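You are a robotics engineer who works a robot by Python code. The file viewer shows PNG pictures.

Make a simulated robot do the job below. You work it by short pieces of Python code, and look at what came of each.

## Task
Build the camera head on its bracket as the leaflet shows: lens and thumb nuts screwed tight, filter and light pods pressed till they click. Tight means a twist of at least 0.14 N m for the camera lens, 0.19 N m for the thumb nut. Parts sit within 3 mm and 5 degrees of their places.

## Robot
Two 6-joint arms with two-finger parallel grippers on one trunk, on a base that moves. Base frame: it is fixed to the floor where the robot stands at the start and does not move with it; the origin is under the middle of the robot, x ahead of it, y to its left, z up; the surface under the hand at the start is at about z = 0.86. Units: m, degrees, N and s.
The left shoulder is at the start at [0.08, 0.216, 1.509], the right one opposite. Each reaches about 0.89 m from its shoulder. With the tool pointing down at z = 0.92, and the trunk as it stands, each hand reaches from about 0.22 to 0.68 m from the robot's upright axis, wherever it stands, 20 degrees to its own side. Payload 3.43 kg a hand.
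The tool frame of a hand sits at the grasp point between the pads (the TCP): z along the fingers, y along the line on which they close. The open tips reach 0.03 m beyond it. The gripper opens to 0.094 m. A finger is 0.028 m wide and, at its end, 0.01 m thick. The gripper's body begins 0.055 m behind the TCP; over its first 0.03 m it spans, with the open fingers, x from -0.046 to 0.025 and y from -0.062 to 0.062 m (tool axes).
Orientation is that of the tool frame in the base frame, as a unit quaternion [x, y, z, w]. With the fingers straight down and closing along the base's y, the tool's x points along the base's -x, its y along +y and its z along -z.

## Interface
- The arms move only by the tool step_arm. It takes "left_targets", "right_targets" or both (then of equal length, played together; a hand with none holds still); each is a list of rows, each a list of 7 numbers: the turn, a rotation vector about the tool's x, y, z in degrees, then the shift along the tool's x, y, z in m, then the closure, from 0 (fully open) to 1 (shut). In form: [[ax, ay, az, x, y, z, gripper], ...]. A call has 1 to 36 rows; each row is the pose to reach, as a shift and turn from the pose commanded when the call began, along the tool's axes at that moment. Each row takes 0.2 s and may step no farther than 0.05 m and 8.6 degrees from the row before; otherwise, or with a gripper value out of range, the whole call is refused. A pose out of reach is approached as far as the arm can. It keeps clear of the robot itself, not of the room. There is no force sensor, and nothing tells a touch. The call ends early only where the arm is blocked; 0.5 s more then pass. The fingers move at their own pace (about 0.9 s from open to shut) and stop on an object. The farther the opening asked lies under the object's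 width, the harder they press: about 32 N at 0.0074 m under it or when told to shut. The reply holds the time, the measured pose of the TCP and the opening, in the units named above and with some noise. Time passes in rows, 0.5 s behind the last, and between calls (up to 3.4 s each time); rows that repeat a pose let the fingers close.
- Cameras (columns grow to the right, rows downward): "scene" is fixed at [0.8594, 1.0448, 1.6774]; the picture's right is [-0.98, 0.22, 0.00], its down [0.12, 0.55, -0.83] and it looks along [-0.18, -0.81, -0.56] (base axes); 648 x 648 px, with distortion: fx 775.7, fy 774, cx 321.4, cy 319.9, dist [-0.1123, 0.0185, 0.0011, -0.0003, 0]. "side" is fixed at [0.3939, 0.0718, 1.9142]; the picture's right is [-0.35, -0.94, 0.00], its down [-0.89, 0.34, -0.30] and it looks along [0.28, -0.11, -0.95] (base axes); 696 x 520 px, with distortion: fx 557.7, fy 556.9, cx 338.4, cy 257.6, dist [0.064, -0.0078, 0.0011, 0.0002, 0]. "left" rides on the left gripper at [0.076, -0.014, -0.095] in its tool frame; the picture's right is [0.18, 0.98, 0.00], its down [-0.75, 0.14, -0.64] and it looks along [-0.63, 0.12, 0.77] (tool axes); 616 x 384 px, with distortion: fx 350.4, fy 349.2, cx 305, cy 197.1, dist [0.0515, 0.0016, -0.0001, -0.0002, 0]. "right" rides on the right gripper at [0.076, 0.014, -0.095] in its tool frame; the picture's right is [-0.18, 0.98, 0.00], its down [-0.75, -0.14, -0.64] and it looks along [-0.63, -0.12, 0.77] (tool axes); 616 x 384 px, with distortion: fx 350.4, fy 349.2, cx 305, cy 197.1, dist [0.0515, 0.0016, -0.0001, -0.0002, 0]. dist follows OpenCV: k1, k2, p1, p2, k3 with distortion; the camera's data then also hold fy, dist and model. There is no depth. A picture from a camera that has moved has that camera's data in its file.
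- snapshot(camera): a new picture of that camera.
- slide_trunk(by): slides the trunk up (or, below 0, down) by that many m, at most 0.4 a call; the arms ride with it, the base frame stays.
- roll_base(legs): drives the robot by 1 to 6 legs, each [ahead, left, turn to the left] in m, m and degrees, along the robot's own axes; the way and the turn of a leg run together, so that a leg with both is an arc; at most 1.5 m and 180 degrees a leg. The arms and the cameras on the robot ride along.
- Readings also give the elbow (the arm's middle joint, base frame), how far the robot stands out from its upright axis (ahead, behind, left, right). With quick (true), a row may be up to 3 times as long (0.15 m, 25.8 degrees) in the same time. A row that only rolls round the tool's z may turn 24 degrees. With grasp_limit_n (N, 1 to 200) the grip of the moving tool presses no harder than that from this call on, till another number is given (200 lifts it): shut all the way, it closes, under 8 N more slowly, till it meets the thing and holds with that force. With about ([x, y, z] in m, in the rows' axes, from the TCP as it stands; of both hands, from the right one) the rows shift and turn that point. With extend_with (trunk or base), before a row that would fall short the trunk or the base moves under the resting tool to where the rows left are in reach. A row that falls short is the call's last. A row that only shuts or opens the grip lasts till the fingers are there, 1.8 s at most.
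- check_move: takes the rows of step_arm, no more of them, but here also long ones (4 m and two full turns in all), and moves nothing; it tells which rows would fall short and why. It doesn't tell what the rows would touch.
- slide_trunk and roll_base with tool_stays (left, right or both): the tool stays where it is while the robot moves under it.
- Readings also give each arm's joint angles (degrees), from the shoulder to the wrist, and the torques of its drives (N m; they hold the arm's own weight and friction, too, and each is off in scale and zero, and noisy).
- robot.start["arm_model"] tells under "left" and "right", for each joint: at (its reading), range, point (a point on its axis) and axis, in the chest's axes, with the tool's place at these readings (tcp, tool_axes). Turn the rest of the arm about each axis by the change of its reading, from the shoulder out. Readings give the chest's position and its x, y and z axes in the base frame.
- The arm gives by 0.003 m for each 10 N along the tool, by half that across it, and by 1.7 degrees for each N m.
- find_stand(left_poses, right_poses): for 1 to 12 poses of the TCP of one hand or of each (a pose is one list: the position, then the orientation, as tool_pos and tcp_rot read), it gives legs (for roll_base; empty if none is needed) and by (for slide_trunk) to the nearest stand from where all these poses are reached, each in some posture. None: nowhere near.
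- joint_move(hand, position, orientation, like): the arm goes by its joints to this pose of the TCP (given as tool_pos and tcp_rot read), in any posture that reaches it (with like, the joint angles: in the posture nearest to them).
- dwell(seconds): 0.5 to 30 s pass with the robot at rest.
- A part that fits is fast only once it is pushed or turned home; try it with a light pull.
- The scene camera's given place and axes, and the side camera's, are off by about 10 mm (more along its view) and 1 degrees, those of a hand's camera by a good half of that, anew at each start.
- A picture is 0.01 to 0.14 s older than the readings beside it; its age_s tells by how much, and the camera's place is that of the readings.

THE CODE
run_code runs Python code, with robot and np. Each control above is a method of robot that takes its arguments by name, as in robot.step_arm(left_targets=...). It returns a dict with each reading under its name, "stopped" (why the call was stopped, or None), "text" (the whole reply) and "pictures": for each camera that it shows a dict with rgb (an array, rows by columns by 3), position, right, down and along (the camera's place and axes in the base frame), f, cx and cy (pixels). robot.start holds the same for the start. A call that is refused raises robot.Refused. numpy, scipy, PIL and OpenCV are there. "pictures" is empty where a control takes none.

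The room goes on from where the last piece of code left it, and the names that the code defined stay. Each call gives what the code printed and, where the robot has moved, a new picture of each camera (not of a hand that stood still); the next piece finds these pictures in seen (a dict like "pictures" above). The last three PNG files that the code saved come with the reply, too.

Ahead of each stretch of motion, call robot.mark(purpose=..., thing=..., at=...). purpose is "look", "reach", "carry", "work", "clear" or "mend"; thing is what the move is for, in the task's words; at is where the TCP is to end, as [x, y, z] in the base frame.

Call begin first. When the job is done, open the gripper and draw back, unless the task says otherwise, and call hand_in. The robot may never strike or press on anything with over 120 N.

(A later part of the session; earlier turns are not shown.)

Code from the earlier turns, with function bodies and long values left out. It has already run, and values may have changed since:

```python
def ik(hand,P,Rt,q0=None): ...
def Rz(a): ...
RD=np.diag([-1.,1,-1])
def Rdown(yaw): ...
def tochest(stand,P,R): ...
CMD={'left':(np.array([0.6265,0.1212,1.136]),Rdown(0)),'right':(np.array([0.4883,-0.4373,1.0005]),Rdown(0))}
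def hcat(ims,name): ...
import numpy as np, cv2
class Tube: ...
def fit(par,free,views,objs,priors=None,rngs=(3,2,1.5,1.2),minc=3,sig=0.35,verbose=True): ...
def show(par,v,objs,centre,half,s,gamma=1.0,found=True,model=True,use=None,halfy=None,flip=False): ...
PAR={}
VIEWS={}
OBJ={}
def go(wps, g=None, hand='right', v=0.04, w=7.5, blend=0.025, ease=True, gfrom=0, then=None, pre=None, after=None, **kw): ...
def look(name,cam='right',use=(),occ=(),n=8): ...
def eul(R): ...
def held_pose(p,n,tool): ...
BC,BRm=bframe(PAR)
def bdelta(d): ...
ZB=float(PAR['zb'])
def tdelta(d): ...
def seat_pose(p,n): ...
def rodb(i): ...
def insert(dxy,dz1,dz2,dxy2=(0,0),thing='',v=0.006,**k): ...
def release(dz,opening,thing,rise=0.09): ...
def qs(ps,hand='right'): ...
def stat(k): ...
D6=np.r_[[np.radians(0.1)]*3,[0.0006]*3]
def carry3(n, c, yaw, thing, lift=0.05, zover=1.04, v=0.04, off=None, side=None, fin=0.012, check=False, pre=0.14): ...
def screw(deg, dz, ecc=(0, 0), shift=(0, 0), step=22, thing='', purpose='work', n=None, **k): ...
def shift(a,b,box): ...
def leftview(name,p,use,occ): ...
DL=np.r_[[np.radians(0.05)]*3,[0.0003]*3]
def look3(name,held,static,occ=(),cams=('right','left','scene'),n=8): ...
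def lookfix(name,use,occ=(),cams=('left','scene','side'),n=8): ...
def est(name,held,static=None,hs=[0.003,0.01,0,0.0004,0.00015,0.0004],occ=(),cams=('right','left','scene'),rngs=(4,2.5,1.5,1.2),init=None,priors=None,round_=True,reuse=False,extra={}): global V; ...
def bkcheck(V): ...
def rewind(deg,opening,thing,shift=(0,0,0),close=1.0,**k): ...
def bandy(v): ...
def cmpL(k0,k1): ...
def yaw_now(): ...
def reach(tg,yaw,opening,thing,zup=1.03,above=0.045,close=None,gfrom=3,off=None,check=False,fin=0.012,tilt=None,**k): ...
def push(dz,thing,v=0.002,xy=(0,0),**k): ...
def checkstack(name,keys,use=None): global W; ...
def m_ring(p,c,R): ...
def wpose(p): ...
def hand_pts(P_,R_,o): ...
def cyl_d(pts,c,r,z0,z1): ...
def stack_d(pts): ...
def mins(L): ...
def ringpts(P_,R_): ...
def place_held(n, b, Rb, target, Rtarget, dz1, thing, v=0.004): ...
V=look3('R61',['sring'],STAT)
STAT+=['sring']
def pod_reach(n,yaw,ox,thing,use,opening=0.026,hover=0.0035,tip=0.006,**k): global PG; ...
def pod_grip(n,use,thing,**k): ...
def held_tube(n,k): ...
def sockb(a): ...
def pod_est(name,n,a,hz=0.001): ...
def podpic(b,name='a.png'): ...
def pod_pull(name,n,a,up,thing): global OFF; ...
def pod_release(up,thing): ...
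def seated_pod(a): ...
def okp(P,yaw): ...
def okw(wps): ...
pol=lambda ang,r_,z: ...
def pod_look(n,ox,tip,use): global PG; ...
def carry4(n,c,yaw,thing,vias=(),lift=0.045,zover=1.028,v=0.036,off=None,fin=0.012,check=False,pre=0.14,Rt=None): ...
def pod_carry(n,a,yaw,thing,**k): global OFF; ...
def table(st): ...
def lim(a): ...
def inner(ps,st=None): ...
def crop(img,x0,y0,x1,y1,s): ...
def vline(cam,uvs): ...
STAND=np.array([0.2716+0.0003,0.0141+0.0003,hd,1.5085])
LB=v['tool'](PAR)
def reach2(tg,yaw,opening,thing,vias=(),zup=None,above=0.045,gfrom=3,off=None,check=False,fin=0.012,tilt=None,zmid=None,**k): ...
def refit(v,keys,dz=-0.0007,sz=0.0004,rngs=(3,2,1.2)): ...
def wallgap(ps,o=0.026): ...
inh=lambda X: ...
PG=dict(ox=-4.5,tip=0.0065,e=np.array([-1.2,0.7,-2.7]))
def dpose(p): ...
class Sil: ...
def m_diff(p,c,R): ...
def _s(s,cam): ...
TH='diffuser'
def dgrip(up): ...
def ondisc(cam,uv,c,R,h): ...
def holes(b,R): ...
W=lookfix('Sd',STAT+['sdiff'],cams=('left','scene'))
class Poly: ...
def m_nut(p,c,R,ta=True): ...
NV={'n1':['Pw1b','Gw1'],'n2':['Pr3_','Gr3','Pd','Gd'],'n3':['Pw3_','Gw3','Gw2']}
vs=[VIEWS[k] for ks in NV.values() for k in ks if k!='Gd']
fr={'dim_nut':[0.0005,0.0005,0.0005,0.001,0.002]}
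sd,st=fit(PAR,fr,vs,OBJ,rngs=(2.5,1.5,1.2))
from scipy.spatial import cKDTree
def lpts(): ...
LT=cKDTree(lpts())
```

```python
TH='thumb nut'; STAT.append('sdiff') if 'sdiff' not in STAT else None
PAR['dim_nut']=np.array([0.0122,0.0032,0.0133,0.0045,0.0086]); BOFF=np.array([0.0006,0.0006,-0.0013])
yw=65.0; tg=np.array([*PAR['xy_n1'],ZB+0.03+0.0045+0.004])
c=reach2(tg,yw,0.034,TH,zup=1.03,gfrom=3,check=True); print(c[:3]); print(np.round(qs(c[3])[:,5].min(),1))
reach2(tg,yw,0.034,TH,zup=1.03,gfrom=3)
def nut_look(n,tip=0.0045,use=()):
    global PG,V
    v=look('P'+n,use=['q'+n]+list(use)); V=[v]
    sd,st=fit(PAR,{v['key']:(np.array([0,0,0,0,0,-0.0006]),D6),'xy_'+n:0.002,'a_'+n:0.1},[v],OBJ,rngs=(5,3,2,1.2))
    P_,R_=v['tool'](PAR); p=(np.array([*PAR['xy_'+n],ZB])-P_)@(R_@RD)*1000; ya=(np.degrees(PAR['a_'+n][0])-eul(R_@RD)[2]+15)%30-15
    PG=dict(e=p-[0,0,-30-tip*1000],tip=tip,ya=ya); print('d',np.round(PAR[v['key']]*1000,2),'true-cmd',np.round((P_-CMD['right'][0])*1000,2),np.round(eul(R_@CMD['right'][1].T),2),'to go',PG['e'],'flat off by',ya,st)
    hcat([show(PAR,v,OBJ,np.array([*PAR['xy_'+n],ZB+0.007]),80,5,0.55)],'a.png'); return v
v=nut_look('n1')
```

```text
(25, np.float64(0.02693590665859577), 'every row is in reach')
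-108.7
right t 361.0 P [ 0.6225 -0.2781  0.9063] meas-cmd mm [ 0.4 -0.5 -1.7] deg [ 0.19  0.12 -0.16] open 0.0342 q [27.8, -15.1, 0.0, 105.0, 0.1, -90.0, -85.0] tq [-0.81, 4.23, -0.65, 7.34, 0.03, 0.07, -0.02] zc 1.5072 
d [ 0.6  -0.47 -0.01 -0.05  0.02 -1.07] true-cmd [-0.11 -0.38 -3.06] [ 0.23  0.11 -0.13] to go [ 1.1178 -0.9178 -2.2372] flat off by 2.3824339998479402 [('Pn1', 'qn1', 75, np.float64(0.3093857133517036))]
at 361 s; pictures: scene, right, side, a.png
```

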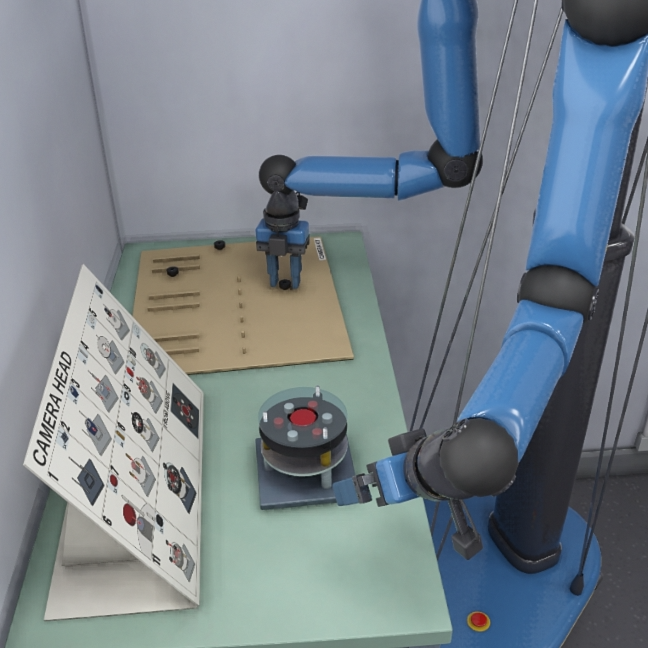

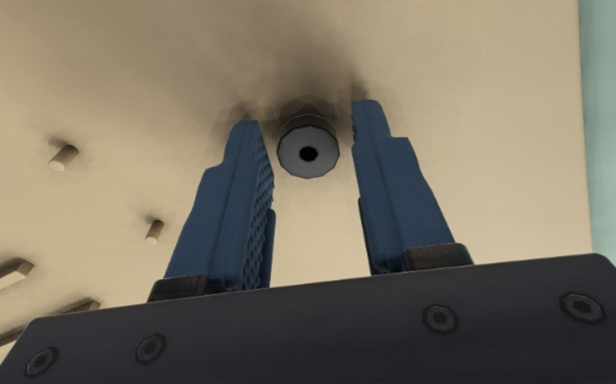

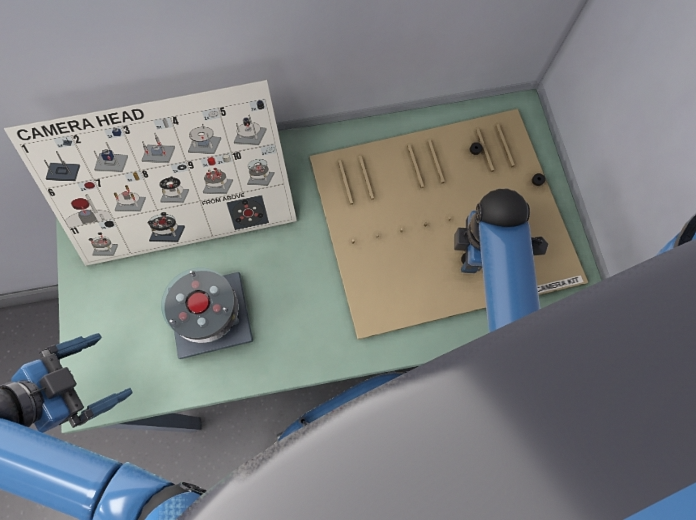

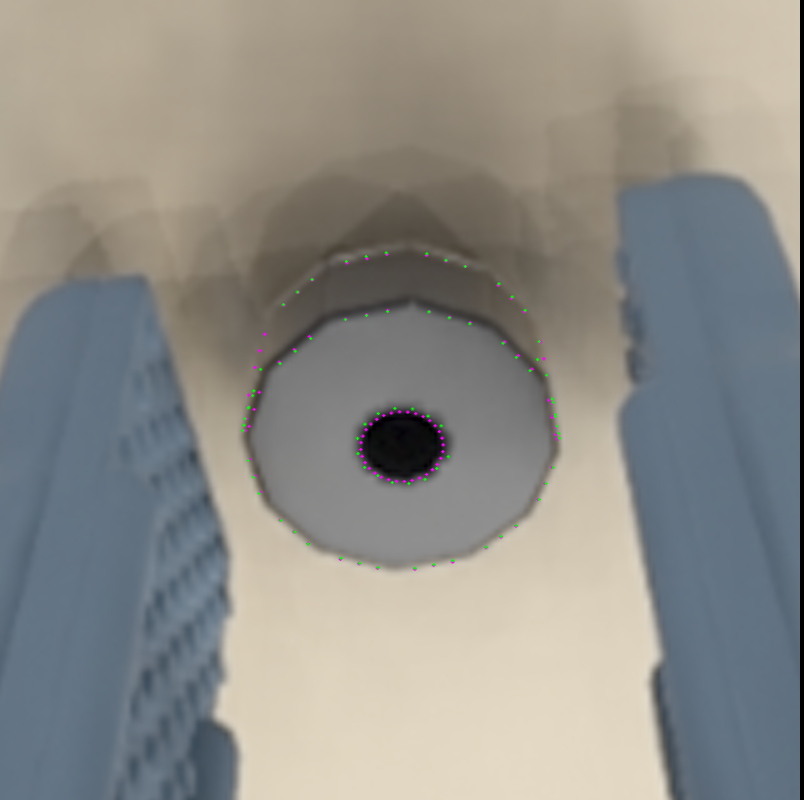

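```python
def nut_grip(n,dyaw=None):
    global V
    dy=PG['ya'] if dyaw is None else dyaw
    P0,R0=CMD['right']; tg=P0+tdelta(PG['e']); robot.mark(purpose='reach',thing=TH,at=[float(x) for x in tg])
    go([(tg,Rz(dy)@R0)],v=0.0025,ease=False,then=1.0)
    OBJ['h'+n]=lambda p,v:m_nut(p,*held_pose(p,n,VIEWS[v['via']]['tool'](p)))
    v=look('G'+n,use=['h'+n]); v['via']='G'+n; V=[v]
    PAR['h_'+n]=np.array([0,0,np.radians(PG['ya']-dy),0,0,-0.03-PG['tip']])
    sd,st=fit(PAR,{'h_'+n:[0.003,0.005,0.1,0.001,0.0002,0.0006]},[v],OBJ,rngs=(3,2,1.2)); print('h',np.round(PAR['h_'+n]*1000,2),np.round(sd['h_'+n]*1000,2),st)
    hcat([show(PAR,v,OBJ,(308,150),70,5,0.55)],'a.png'); return v
v=nut_grip('n1')
```

```text
right t 362.4 P [ 0.6241 -0.2753  0.9047] meas-cmd mm [ 0.7  1.7 -1.1] deg [0.13 0.22 0.28] open 0.0227 q [27.4, -14.9, 0.0, 104.6, 0.1, -89.8, -87.3] tq [-0.62, 4.15, -0.57, 6.8, 0.05, 0.1, 0.0] zc 1.5072 
h [ -0.29   5.21 -26.63  -0.06   0.07 -35.36] [ 2.87  4.23 24.78  0.21  0.07  0.3 ] [('Gn1', 'hn1', 50, np.float64(0.22356236978832106))]
at 362 s; pictures: scene, right, side, a.png
```

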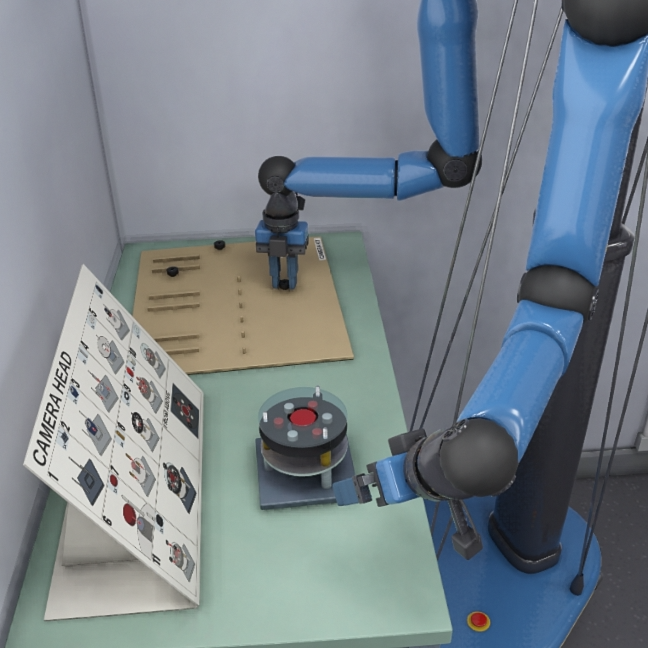

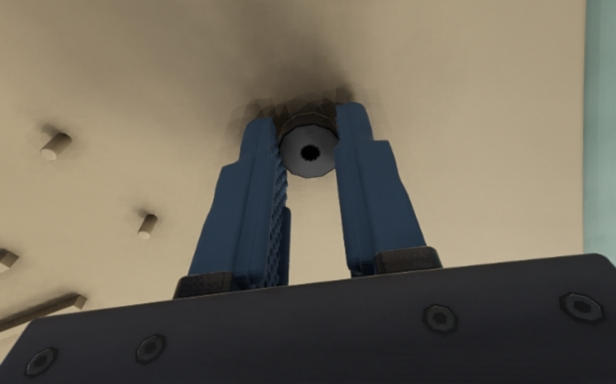

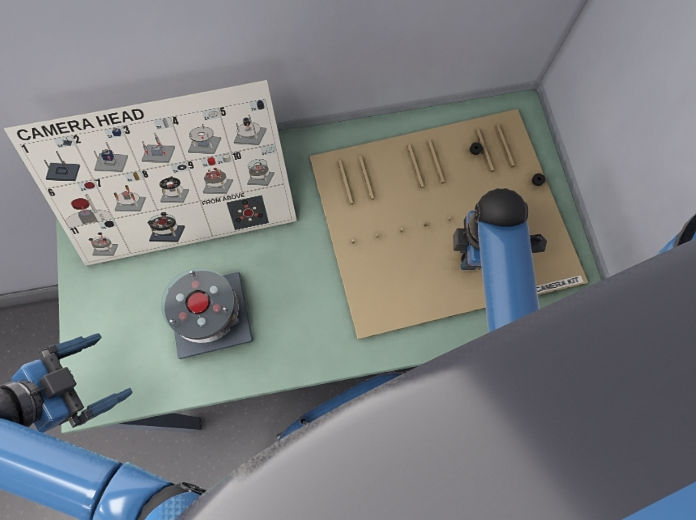

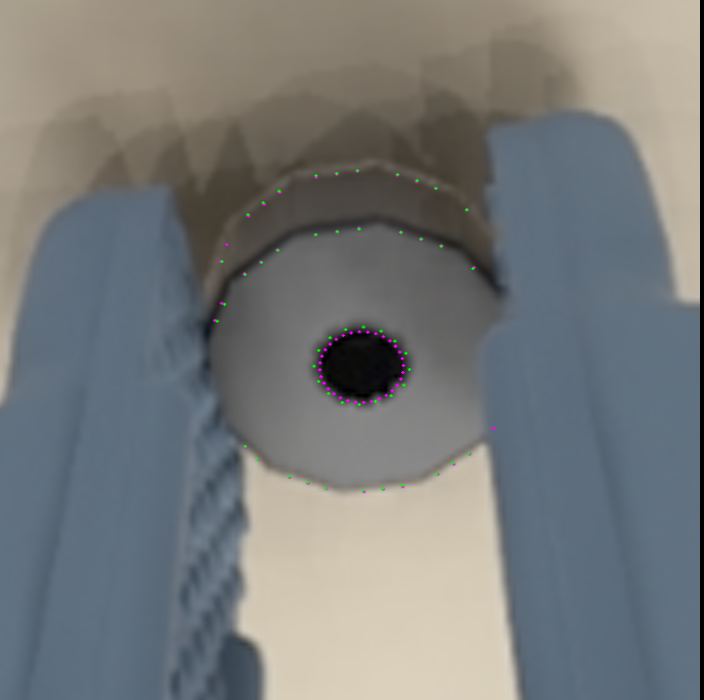

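```python
KOFF=np.array([-0.0005,0.0018,-0.0006])
def nut_est(name,n,i,hs=[0.003,0.006,0.05,0.0005,0.0002,0.0006],rngs=(4,2.5,1.5,1.2)):
    b,R=est(name,n,hs=hs,rngs=rngs); print('to rod',b-rodb(i))
    hcat([show(PAR,V[0],OBJ,(308,140),70,3.4,0.6),show(PAR,V[1],OBJ,BC+bdelta(rodb(i)),34,7,0.6,flip=True)],'a.png'); return b,R
cB=BC+bdelta(rodb(1)+[0,0,3.5])
print(carry4('n1',cB,217,TH,zover=1.032,fin=0.006,pre=0.10,check=True))
carry4('n1',cB,217,TH,zover=1.032,fin=0.006,pre=0.10); OFF=KOFF.copy()
b,R=nut_est('Hn1','n1',1)
```

```text
(22, np.float64(0.029015781486123216), 'every row is in reach')
right t 367.2 P [0.6653 0.1858 1.0224] meas-cmd mm [-0.1  1.4 -0.3] deg [ 0.07 -0.22  0.09] open 0.0221 q [-45.0, 19.2, 0.0, 86.3, -0.1, -105.2, -164.4] tq [-0.6, 15.05, 0.0, 7.23, 0.0, 0.01, 0.08] zc 1.5072 
d [ 0.45  2.32 -2.1  -0.6   0.99  0.73] h [  0.33   0.94 -89.02  -0.43   0.05 -35.37] true-cmd [-0.4   2.1  -0.08] [ 0.13 -0.09 -0.06]
in bracket frame [-25.63 -44.34 113.87] [  -0.05    0.2  -140.78]
to rod [0.3592 0.6746 4.0099]
at 367 s; pictures: scene, right, side, a.png
```

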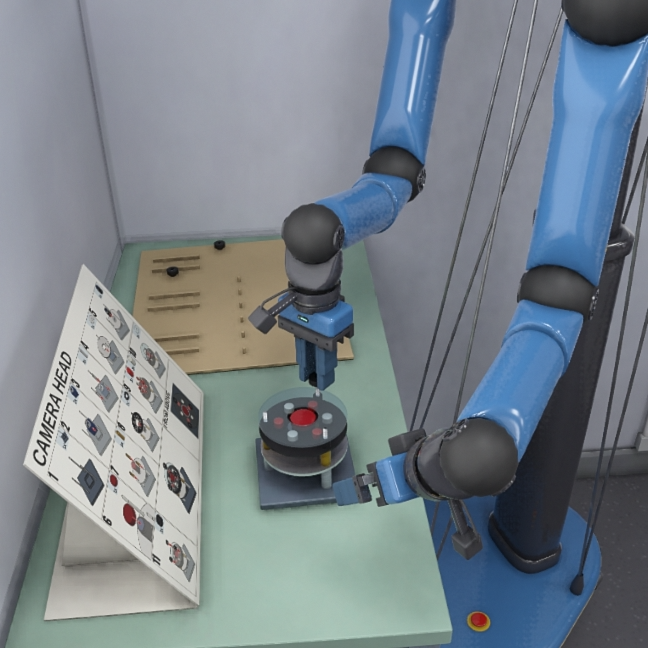

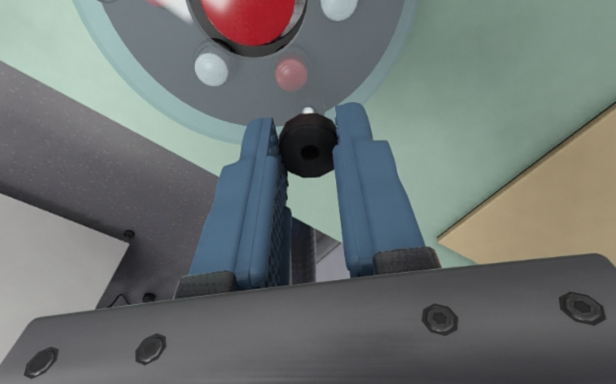

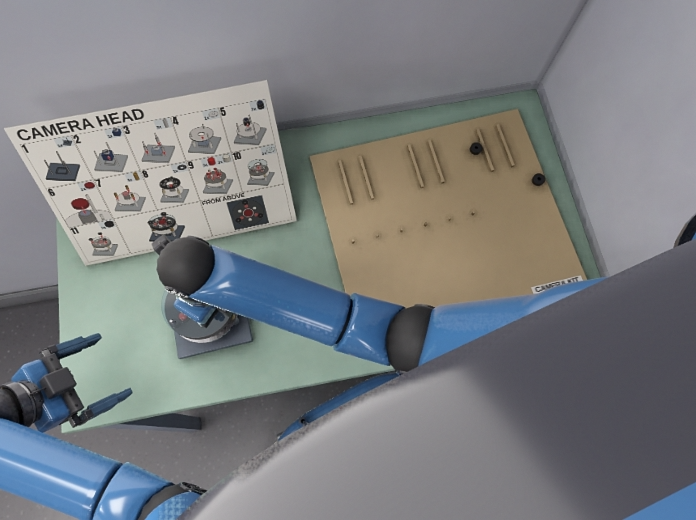

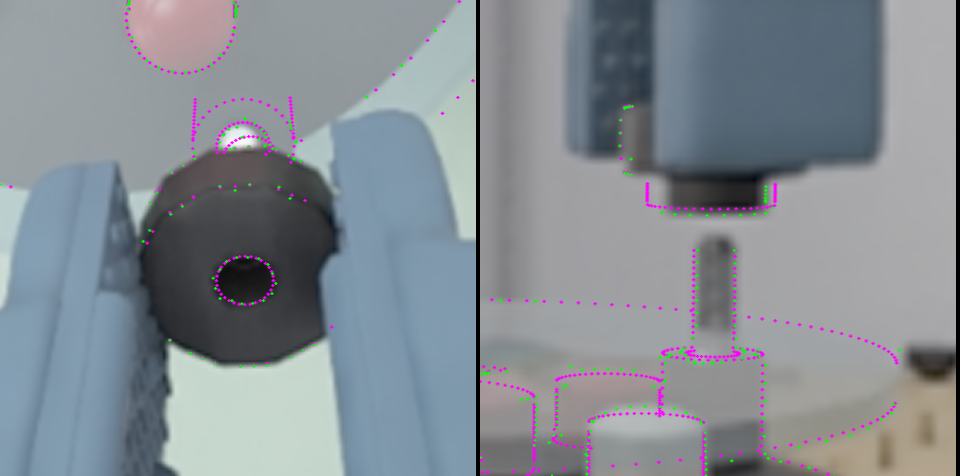

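```python
PAR['dim_nut']=np.array([0.0122,0.0032,0.0139,0.0051,0.0065]); PAR['h_n1'][5]-=0.0006
b,R=est('Hn1b','n1',hs=[0.003,0.006,0.05,0.0005,0.0002,0.0006],extra={'dim_nut':[0.0001,0.0001,0.0004,0.0004,0.0005]}); print(PAR['dim_nut']*1000,'to rod',b-rodb(1))
hcat([show(PAR,V[0],OBJ,(308,140),70,3.4,0.6),show(PAR,V[1],OBJ,BC+bdelta(rodb(1)),34,7,0.6,flip=True),show(PAR,V[2],OBJ,BC+bdelta(rodb(1)),24,10,0.6)],'a.png')
```

```text
d [ 0.23  1.64 -2.21 -0.62  1.01  0.83] h [   0.24    0.12 -128.6    -0.23    0.03  -36.37] true-cmd [-0.41  2.12  0.02] [ 0.12 -0.13 -0.07]
in bracket frame [-25.78 -44.45 112.96] [  -0.03    0.18 -143.05]
[12.2548  3.2441 14.1273  5.1024  6.4555] to rod [0.2091 0.5628 3.1022]
at 367 s; pictures: a.png
```

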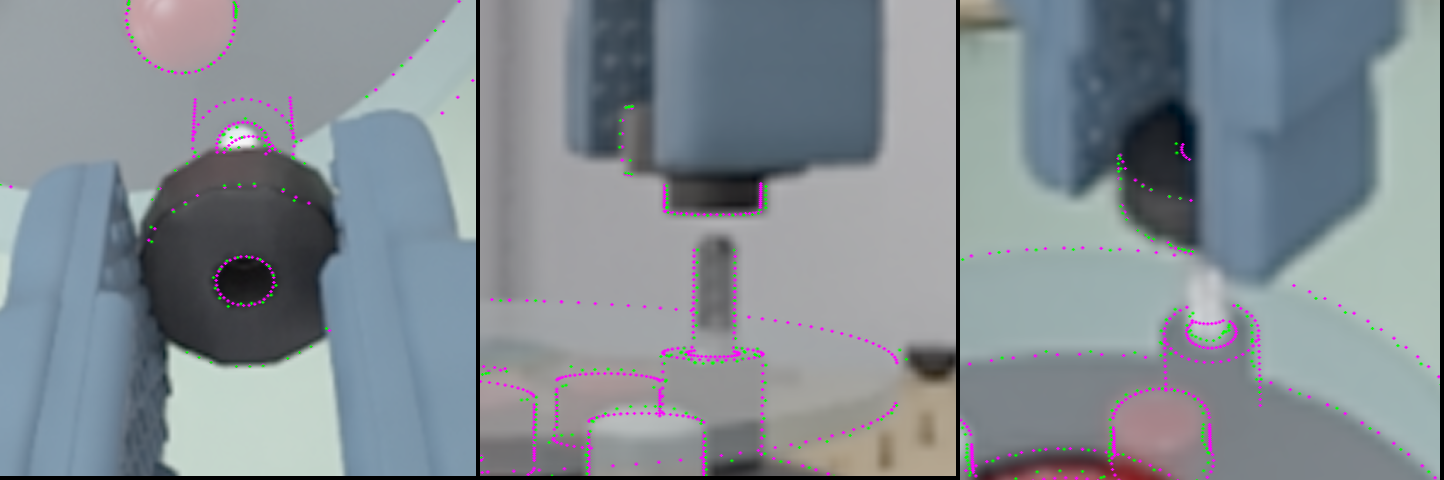

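```python
e=b-rodb(1)
insert((-e[0],-e[1]),-1.0,-(e[2]+4.0),thing=TH,v=0.002)
OFF=OFF+[0,0,0.001]
b,R=nut_est('In1','n1',1)
```

```text
right t 368.5 P [0.6663 0.1846 1.0138] meas-cmd mm [ 1.2  0.7 -1.8] deg [ 0.33 -0.25  0.2 ] open 0.0221 q [-45.0, 18.8, 0.0, 85.5, 0.0, -103.9, -164.4] tq [0.12, 14.81, -0.23, 6.38, -0.14, -0.3, -0.07] zc 1.5085 
d [-0.56  0.62 -4.04 -0.79  1.76  0.9 ] h [   0.34    1.11 -136.77   -0.16   -0.01  -36.47] true-cmd [-0.8   2.25 -0.65] [ 0.28 -0.19 -0.08]
in bracket frame [-26.44 -44.85 105.09] [  -0.14    0.37 -143.54]
to rod [-0.4513  0.1594 -4.7641]
at 369 s; pictures: scene, right, side, a.png
```

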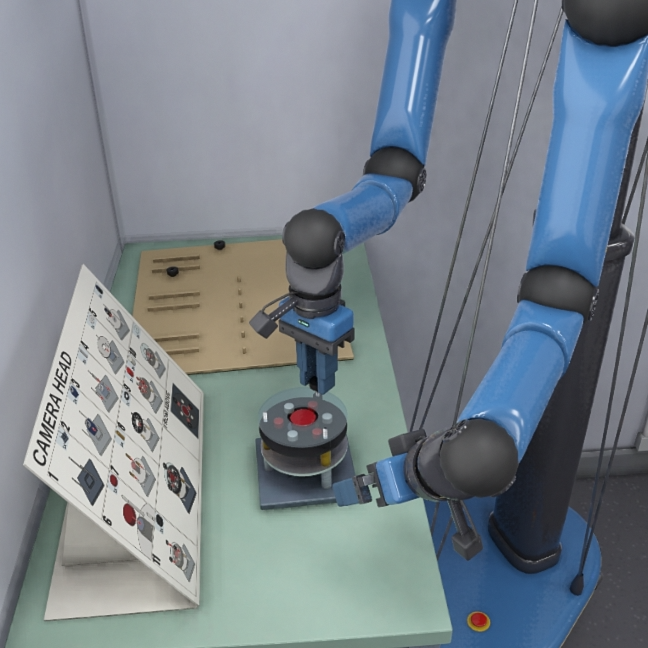

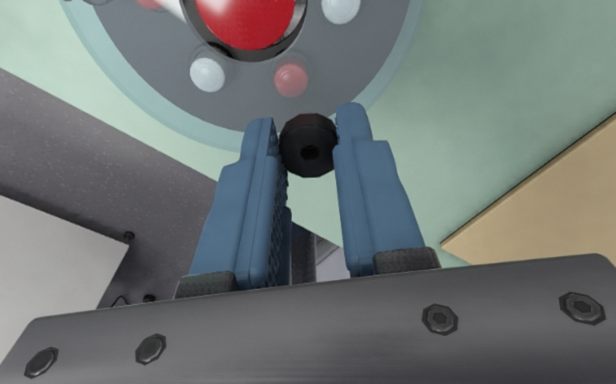

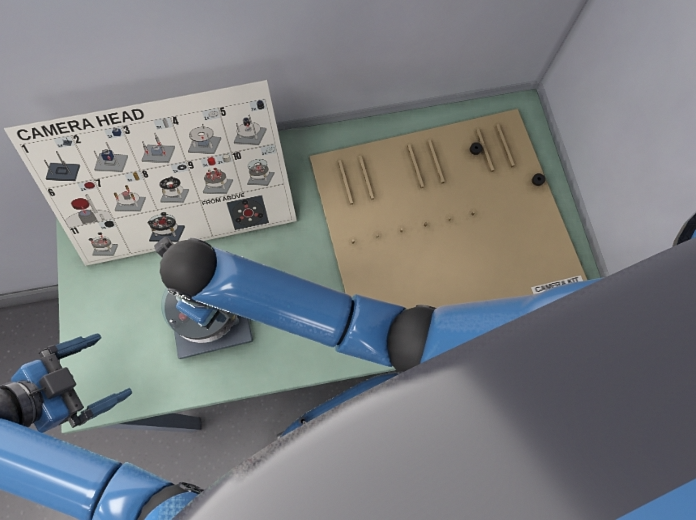

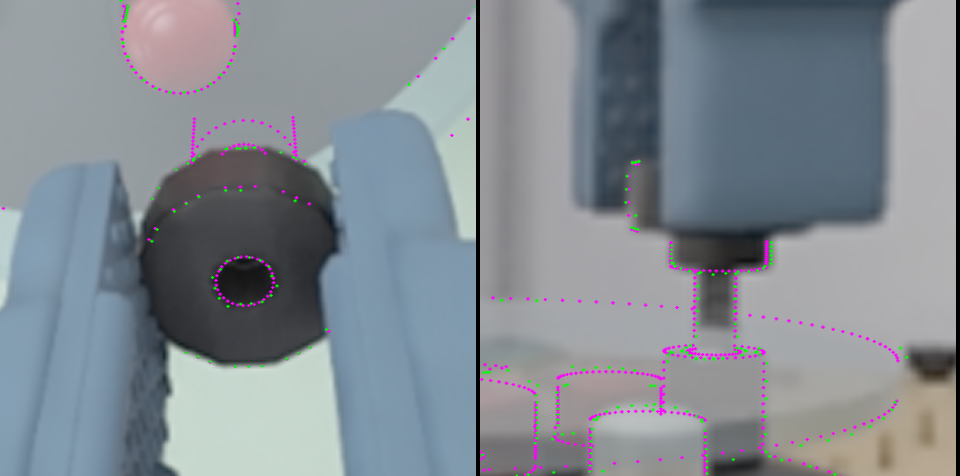

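```python
insert((0.4,-0.15),-1.0,-4.0,thing=TH,v=0.002)
OFF=OFF+[0,0,0.001]
b,R=nut_est('In1b','n1',1)
```

```text
right t 369.8 P [0.6667 0.1852 1.0109] meas-cmd mm [ 1.2  1.5 -0.7] deg [ 0.29 -0.14  0.09] open 0.0222 q [-45.0, 18.8, 0.0, 84.8, 0.0, -103.2, -164.4] tq [-0.01, 13.39, 0.01, 6.45, -0.28, -0.37, -0.05] zc 1.5085 
d [-0.44  0.64 -3.37 -1.42  1.28 -0.04] h [   0.09    0.91 -129.65   -0.23    0.01  -36.59] true-cmd [-0.73  3.02 -0.81] [ 0.22 -0.1  -0.13]
in bracket frame [-26.06 -44.24 100.81] [  -0.14    0.25 -143.18]
to rod [-0.075   0.7727 -9.0499]
at 370 s; pictures: scene, right, side, a.png
```

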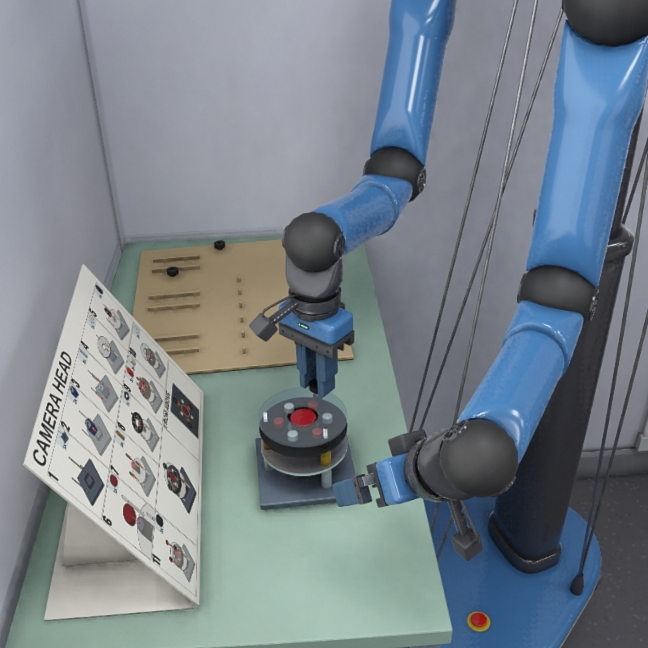

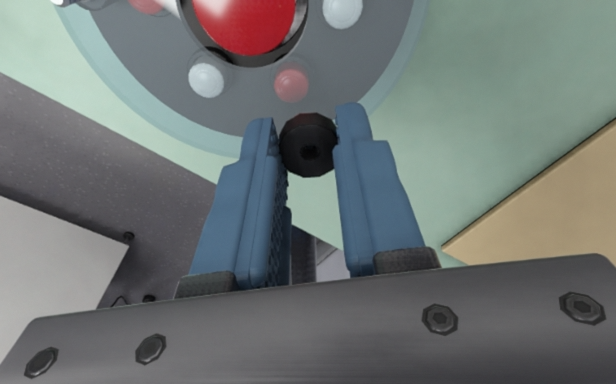

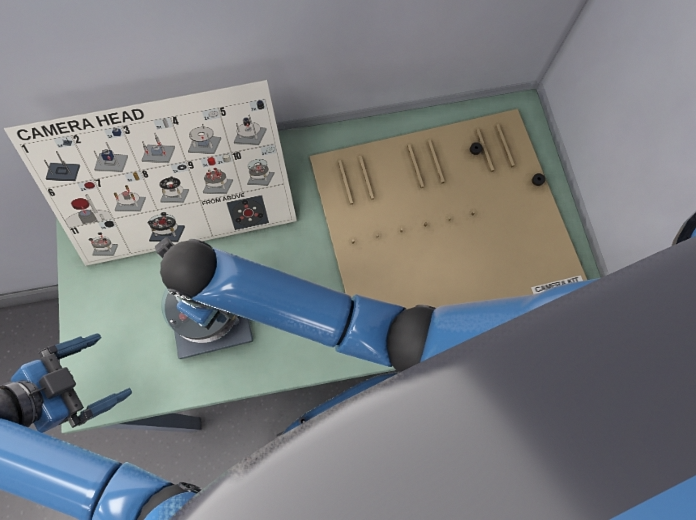

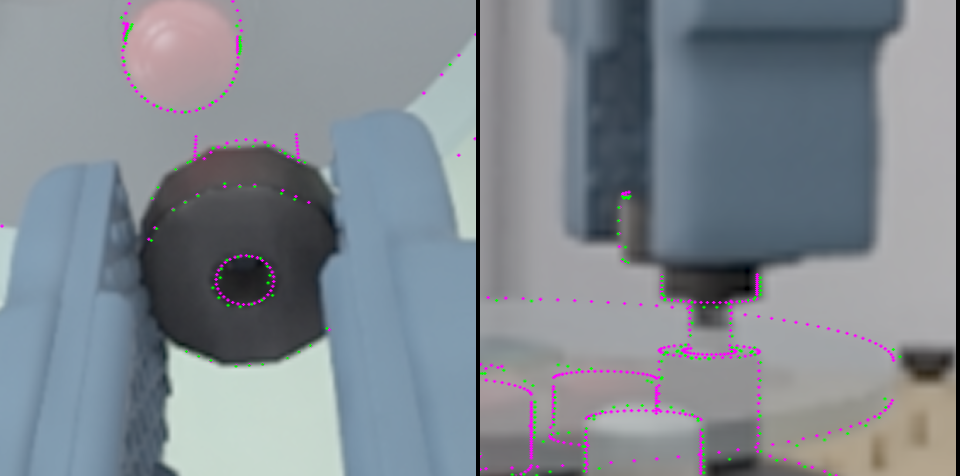

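```python
insert((0.0,-0.5),-1.0,-2.5,thing=TH,v=0.002)
OFF=OFF+[0,0,0.001]
b,R=nut_est('In1c','n1',1)
```

```text
right t 370.7 P [0.6667 0.1852 1.0109] meas-cmd mm [1.3 2.  1.8] deg [ 0.36 -0.36  0.2 ] open 0.022 q [-44.9, 18.8, 0.0, 84.8, 0.0, -103.1, -164.4] tq [0.38, 10.21, -0.37, 5.09, -0.39, -0.73, -0.16] zc 1.5086 
d [-0.86  1.41 -4.21 -1.4   1.32  0.01] h [   0.04    0.38 -128.51   -0.22    0.02  -36.58] true-cmd [-0.71  3.51  1.73] [ 0.27 -0.19 -0.12]
in bracket frame [-26.04 -44.22 100.87] [  -0.14    0.32 -143.1 ]
to rod [-0.0558  0.791  -8.9885]
at 371 s; pictures: scene, side, a.png
```

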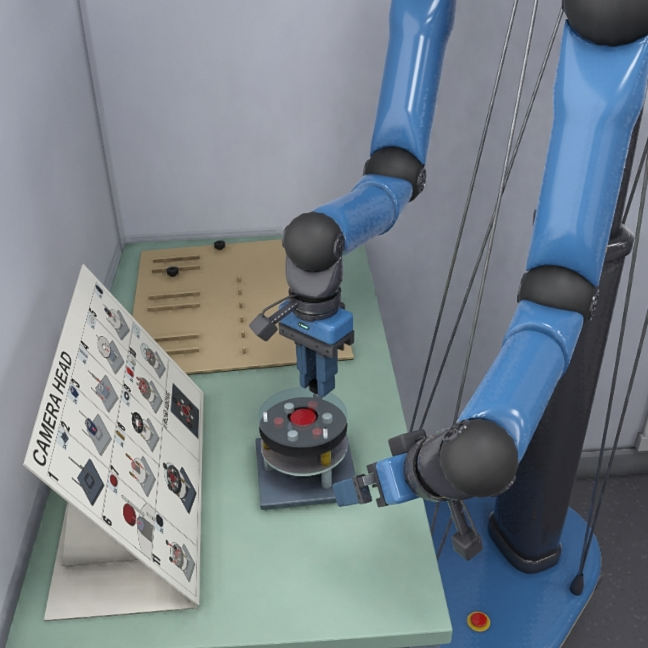

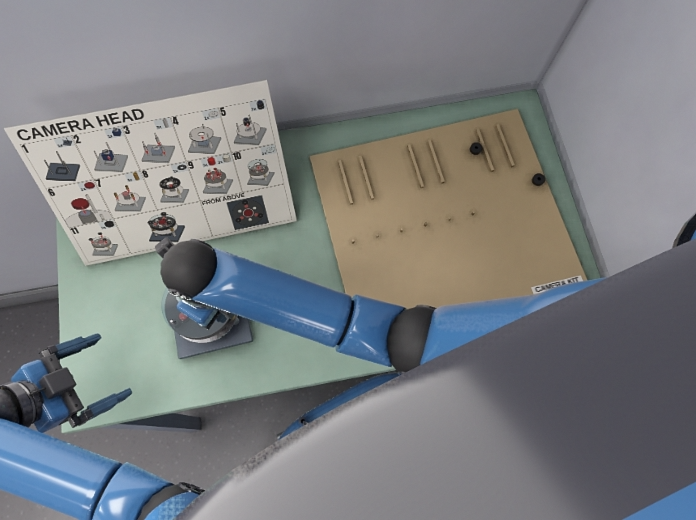

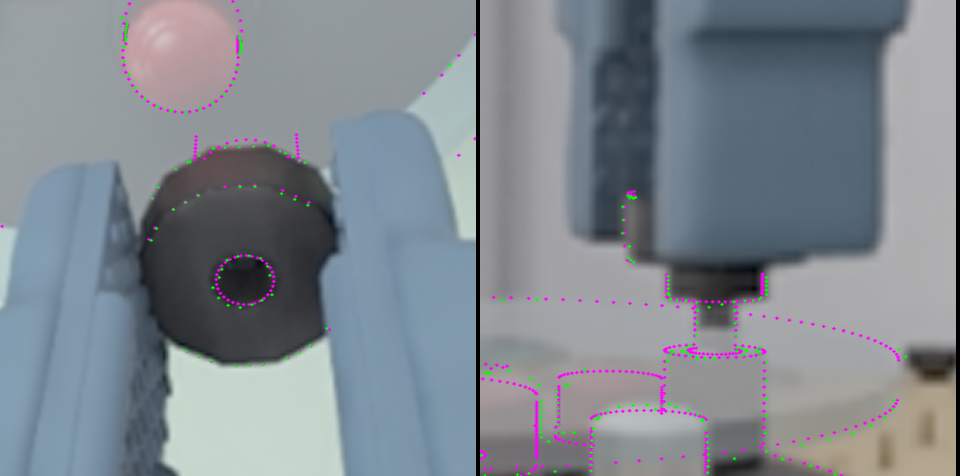

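```python
def nutz(name,n,i,hs=[0.003,0.006,0.1,0.0004,0.0002,0.0004]):
    b,R=nut_est(name,n,i,hs=hs); print('nut foot over diffuser',round(b[2]-97.5,2)); return b,R
screw(330,-0.5,shift=(0.5,0.8),thing=TH); OFF=OFF+[-0.0005,-0.0008,-0.0013]
b,R=nutz('Sn1a','n1',1)
```

```text
right t 374.2 P [0.6661 0.1857 1.0092] meas-cmd mm [ 0.1  1.8 -0.4] deg [ 0.16 -0.03 -0.  ] open 0.0222 q [-44.9, 19.0, 0.0, 84.3, 0.2, -103.1, 165.5] tq [0.9, 13.28, 0.01, 6.05, -0.46, -0.23, 0.0] zc 1.5086 
d [ 0.27 -1.37 -2.35 -0.78  1.82  0.67] h [   0.41   -1.5  -137.23   -0.14   -0.02  -36.61] true-cmd [-1.23  2.96  0.49] [ 0.12 -0.06 -0.08]
in bracket frame [-26.21 -44.14 100.09] [   0.02    0.05 -113.56]
to rod [-0.2184  0.8735 -9.7665]
nut foot over diffuser 2.59
at 374 s; pictures: scene, right, side, a.png
```

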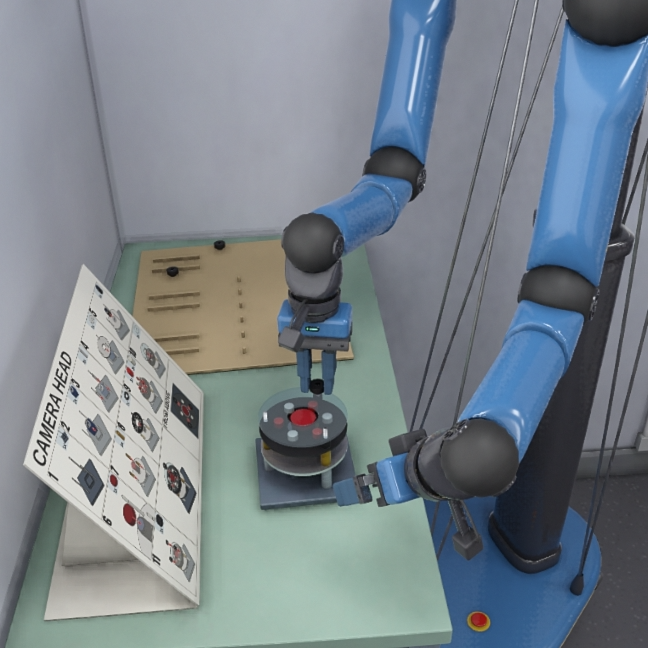

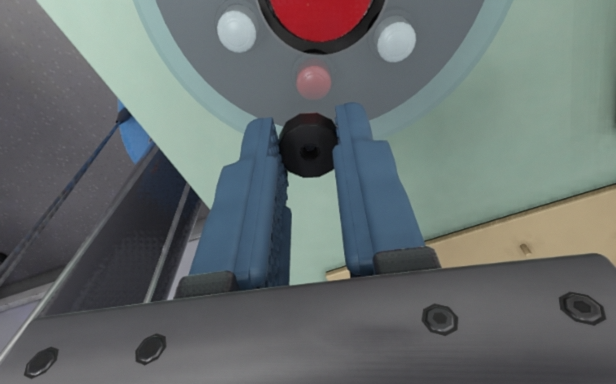

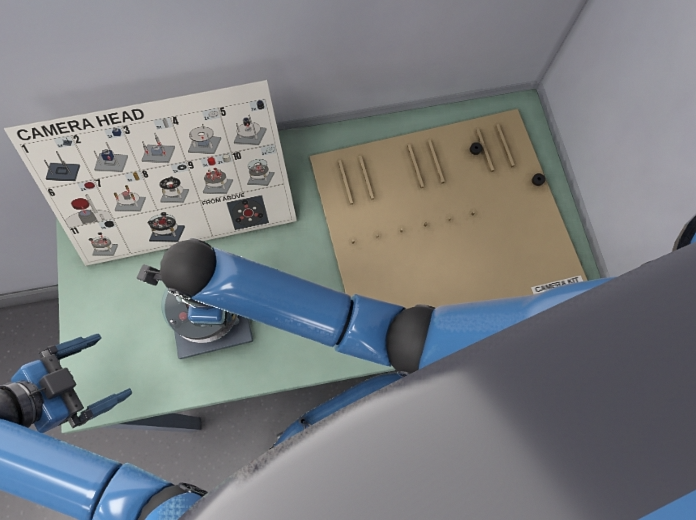

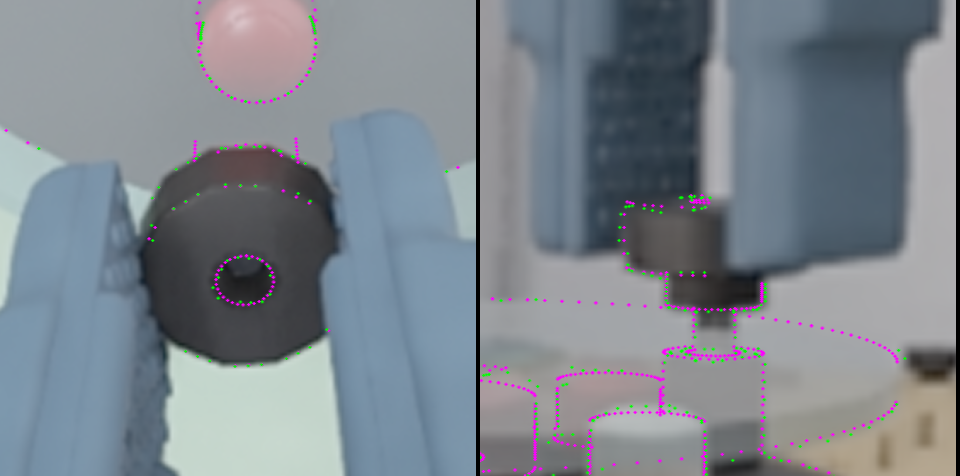

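```python
rewind(330,0.030,TH,shift=(0.3,0.3,0.0),grasp_limit_n=22)
PAR['h_n1'][5]+=0.001; OFF=KOFF+[0,0.0005,0]
b,R=nutz('Sn1b','n1',1)
screw(330,0.9,thing=TH)
b,R=nutz('Sn1c','n1',1)
```

```text
right t 378.7 P [0.6671 0.1853 1.0086] meas-cmd mm [ 0.8  1.1 -1. ] deg [-0.15  0.07  0.09] open 0.0238 q [-45.0, 19.1, 0.0, 84.0, -0.1, -103.1, -164.5] tq [0.2, 13.97, -0.28, 7.4, -0.29, -0.18, -0.01] zc 1.5086 
d [ 0.07  1.56 -3.32 -1.85  1.16  0.56] h [  -0.11    0.34 -138.93   -0.09    0.02  -35.5 ] true-cmd [-1.37  2.82 -0.78] [-0.14  0.12 -0.09]
in bracket frame [-26.07 -44.27  99.93] [   0.06   -0.16 -143.67]
to rod [-0.0777  0.7447 -9.9299]
nut foot over diffuser 2.43
right t 382.2 P [0.6654 0.1852 1.0079] meas-cmd mm [-0.9  1.  -0.8] deg [ 0.1   0.06 -0.1 ] open 0.0237 q [-44.8, 19.0, 0.0, 83.9, 0.3, -102.8, 165.7] tq [1.23, 15.52, 0.06, 6.71, -0.6, 0.05, 0.04] zc 1.5086 
d [ 0.02 -1.18 -1.8  -0.41  1.35  0.21] h [   0.23   -1.7  -122.37   -0.21    0.03  -35.43] true-cmd [-1.48  2.7  -0.67] [ 0.15  0.05 -0.28]
in bracket frame [-26.14 -44.07  99.21] [  -0.1     0.01 -112.91]
to rod [ -0.1467   0.9455 -10.6501]
nut foot over diffuser 1.71
at 382 s; pictures: scene, side, a.png
```

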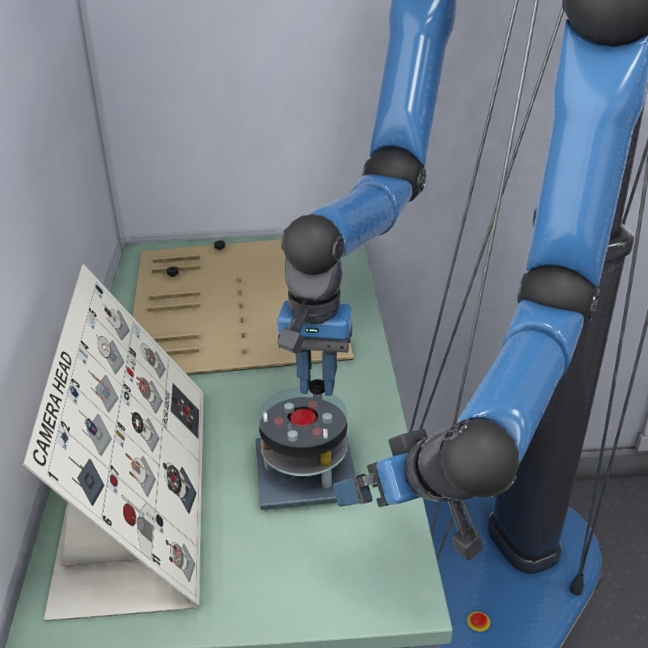

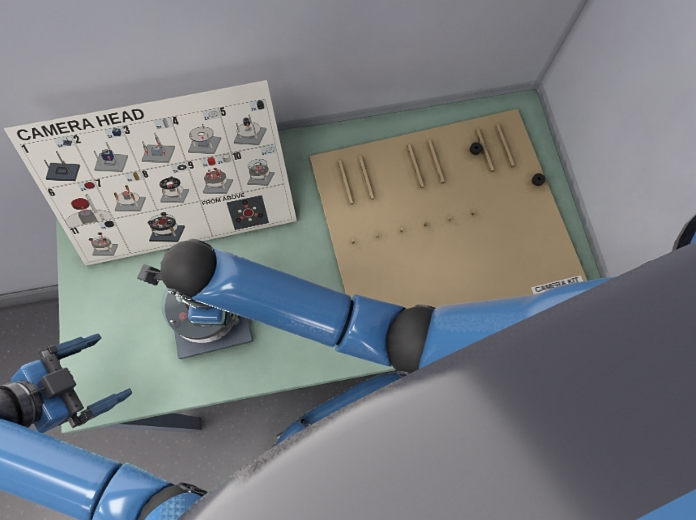

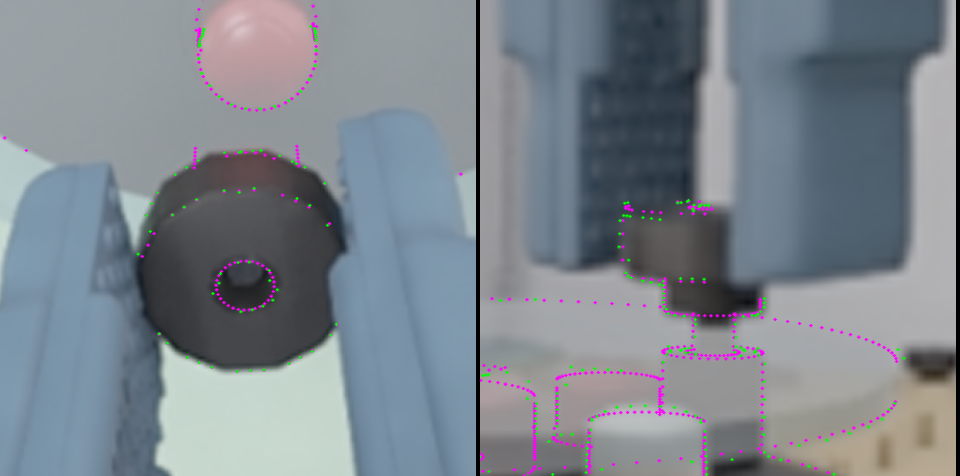

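```python
rewind(330,0.030,TH,shift=(-0.3,0.2,0.0))
screw(330,0.85,thing=TH)
b,R=nutz('Sn1d','n1',1)
```

```text
right t 387.3 P [0.6656 0.1853 1.0079] meas-cmd mm [-0.5  0.9 -0.8] deg [-0.15  0.07  0.09] open 0.0238 q [-44.9, 19.1, 0.0, 83.8, 0.1, -103.0, -164.4] tq [0.99, 16.34, -0.25, 7.57, -0.78, -0.15, -0.03] zc 1.5086 
right t 390.7 P [0.6664 0.1858 1.0066] meas-cmd mm [ 0.3  1.4 -1.2] deg [ 0.13 -0.19 -0.1 ] open 0.0238 q [-44.9, 18.9, 0.0, 83.9, 0.1, -102.6, 165.6] tq [1.11, 15.53, 0.08, 6.92, -0.38, 0.09, 0.04] zc 1.5086 
d [ 0.73 -1.04 -3.47 -0.97  1.34  0.45] h [   0.29   -3.2  -135.05   -0.07    0.02  -35.37] true-cmd [-1.22  2.55 -0.78] [ 0.2  -0.14 -0.26]
in bracket frame [-26.09 -44.08  98.31] [   0.05    0.06 -113.61]
to rod [ -0.1029   0.9373 -11.5509]
nut foot over diffuser 0.81
at 391 s; pictures: scene, side, a.png
```

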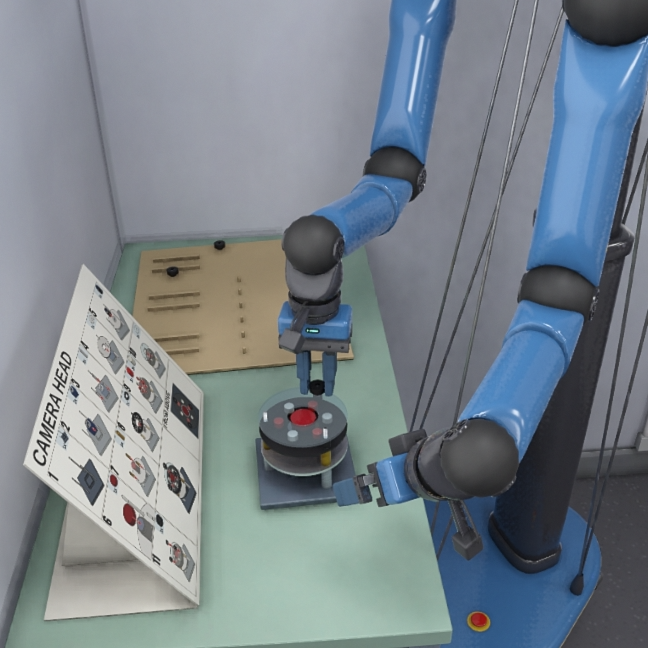

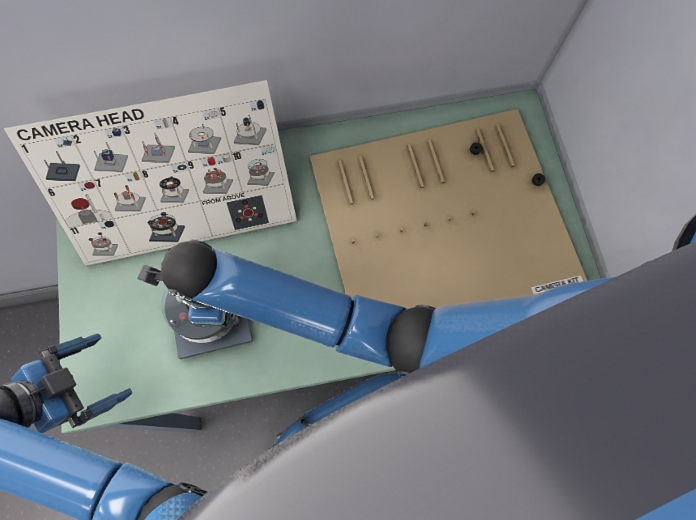

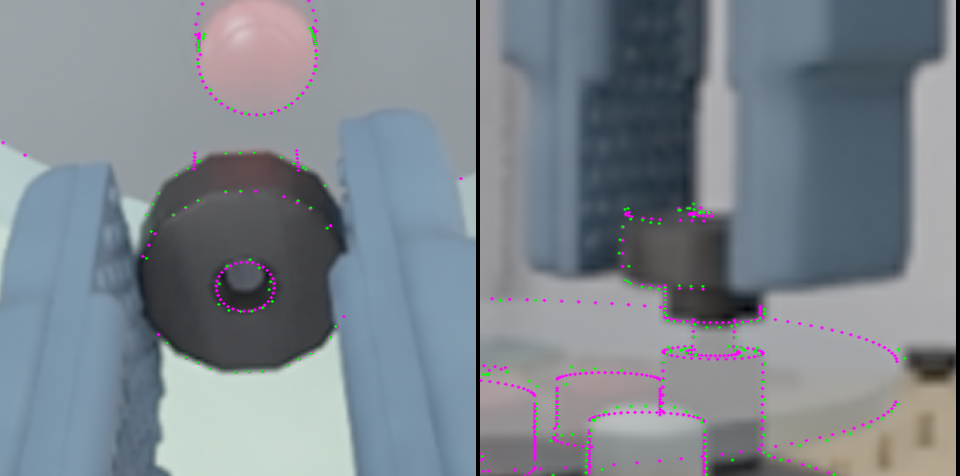

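```python
rewind(330,0.030,TH,shift=(0,0.2,0.0))
tot=0
while tot<330:
    r=screw(66,0.16,thing=TH,quiet=True); tot+=66; tq=r['right_joint torques'][6]
    print(tot,'j7',r['right_joint angles'][6],'tq',tq,'open',r['right_opening'],'z',r['right_tool_pos'][2])
    if tq>0.16: break
b,R=nutz('Sn1e','n1',1,hs=[0.003,0.006,0.3,0.0004,0.0002,0.0004])
```

```text
right t 395.5 P [0.6663 0.186  1.0059] meas-cmd mm [ 0.2  1.4 -1.9] deg [-0.18  0.18 -0.02] open 0.0223 q [-44.9, 19.2, 0.0, 83.4, 0.0, -102.7, -164.4] tq [-0.04, 15.72, 0.02, 7.26, 0.0, 0.11, -0.02] zc 1.5086 
66 j7 -98.5 tq 0.03 open 0.0223 z 1.007
132 j7 -32.5 tq 0.08 open 0.0223 z 1.0064
198 j7 33.5 tq 0.02 open 0.0223 z 1.0056
264 j7 99.6 tq 0.08 open 0.0223 z 1.0049
330 j7 165.6 tq 0.04 open 0.0229 z 1.0068
d [ 0.08 -1.69 -4.32 -1.27  1.31 -0.54] h [   0.67   -1.74 -134.29    0.52   -0.02  -35.25] true-cmd [-0.97  2.87 -1.08] [ 0.19  0.03 -0.13]
in bracket frame [-26.18 -44.1   97.34] [  -0.07    0.05 -113.45]
to rod [ -0.1919   0.9146 -12.5186]
nut foot over diffuser -0.16
at 401 s; pictures: scene, side, a.png
```

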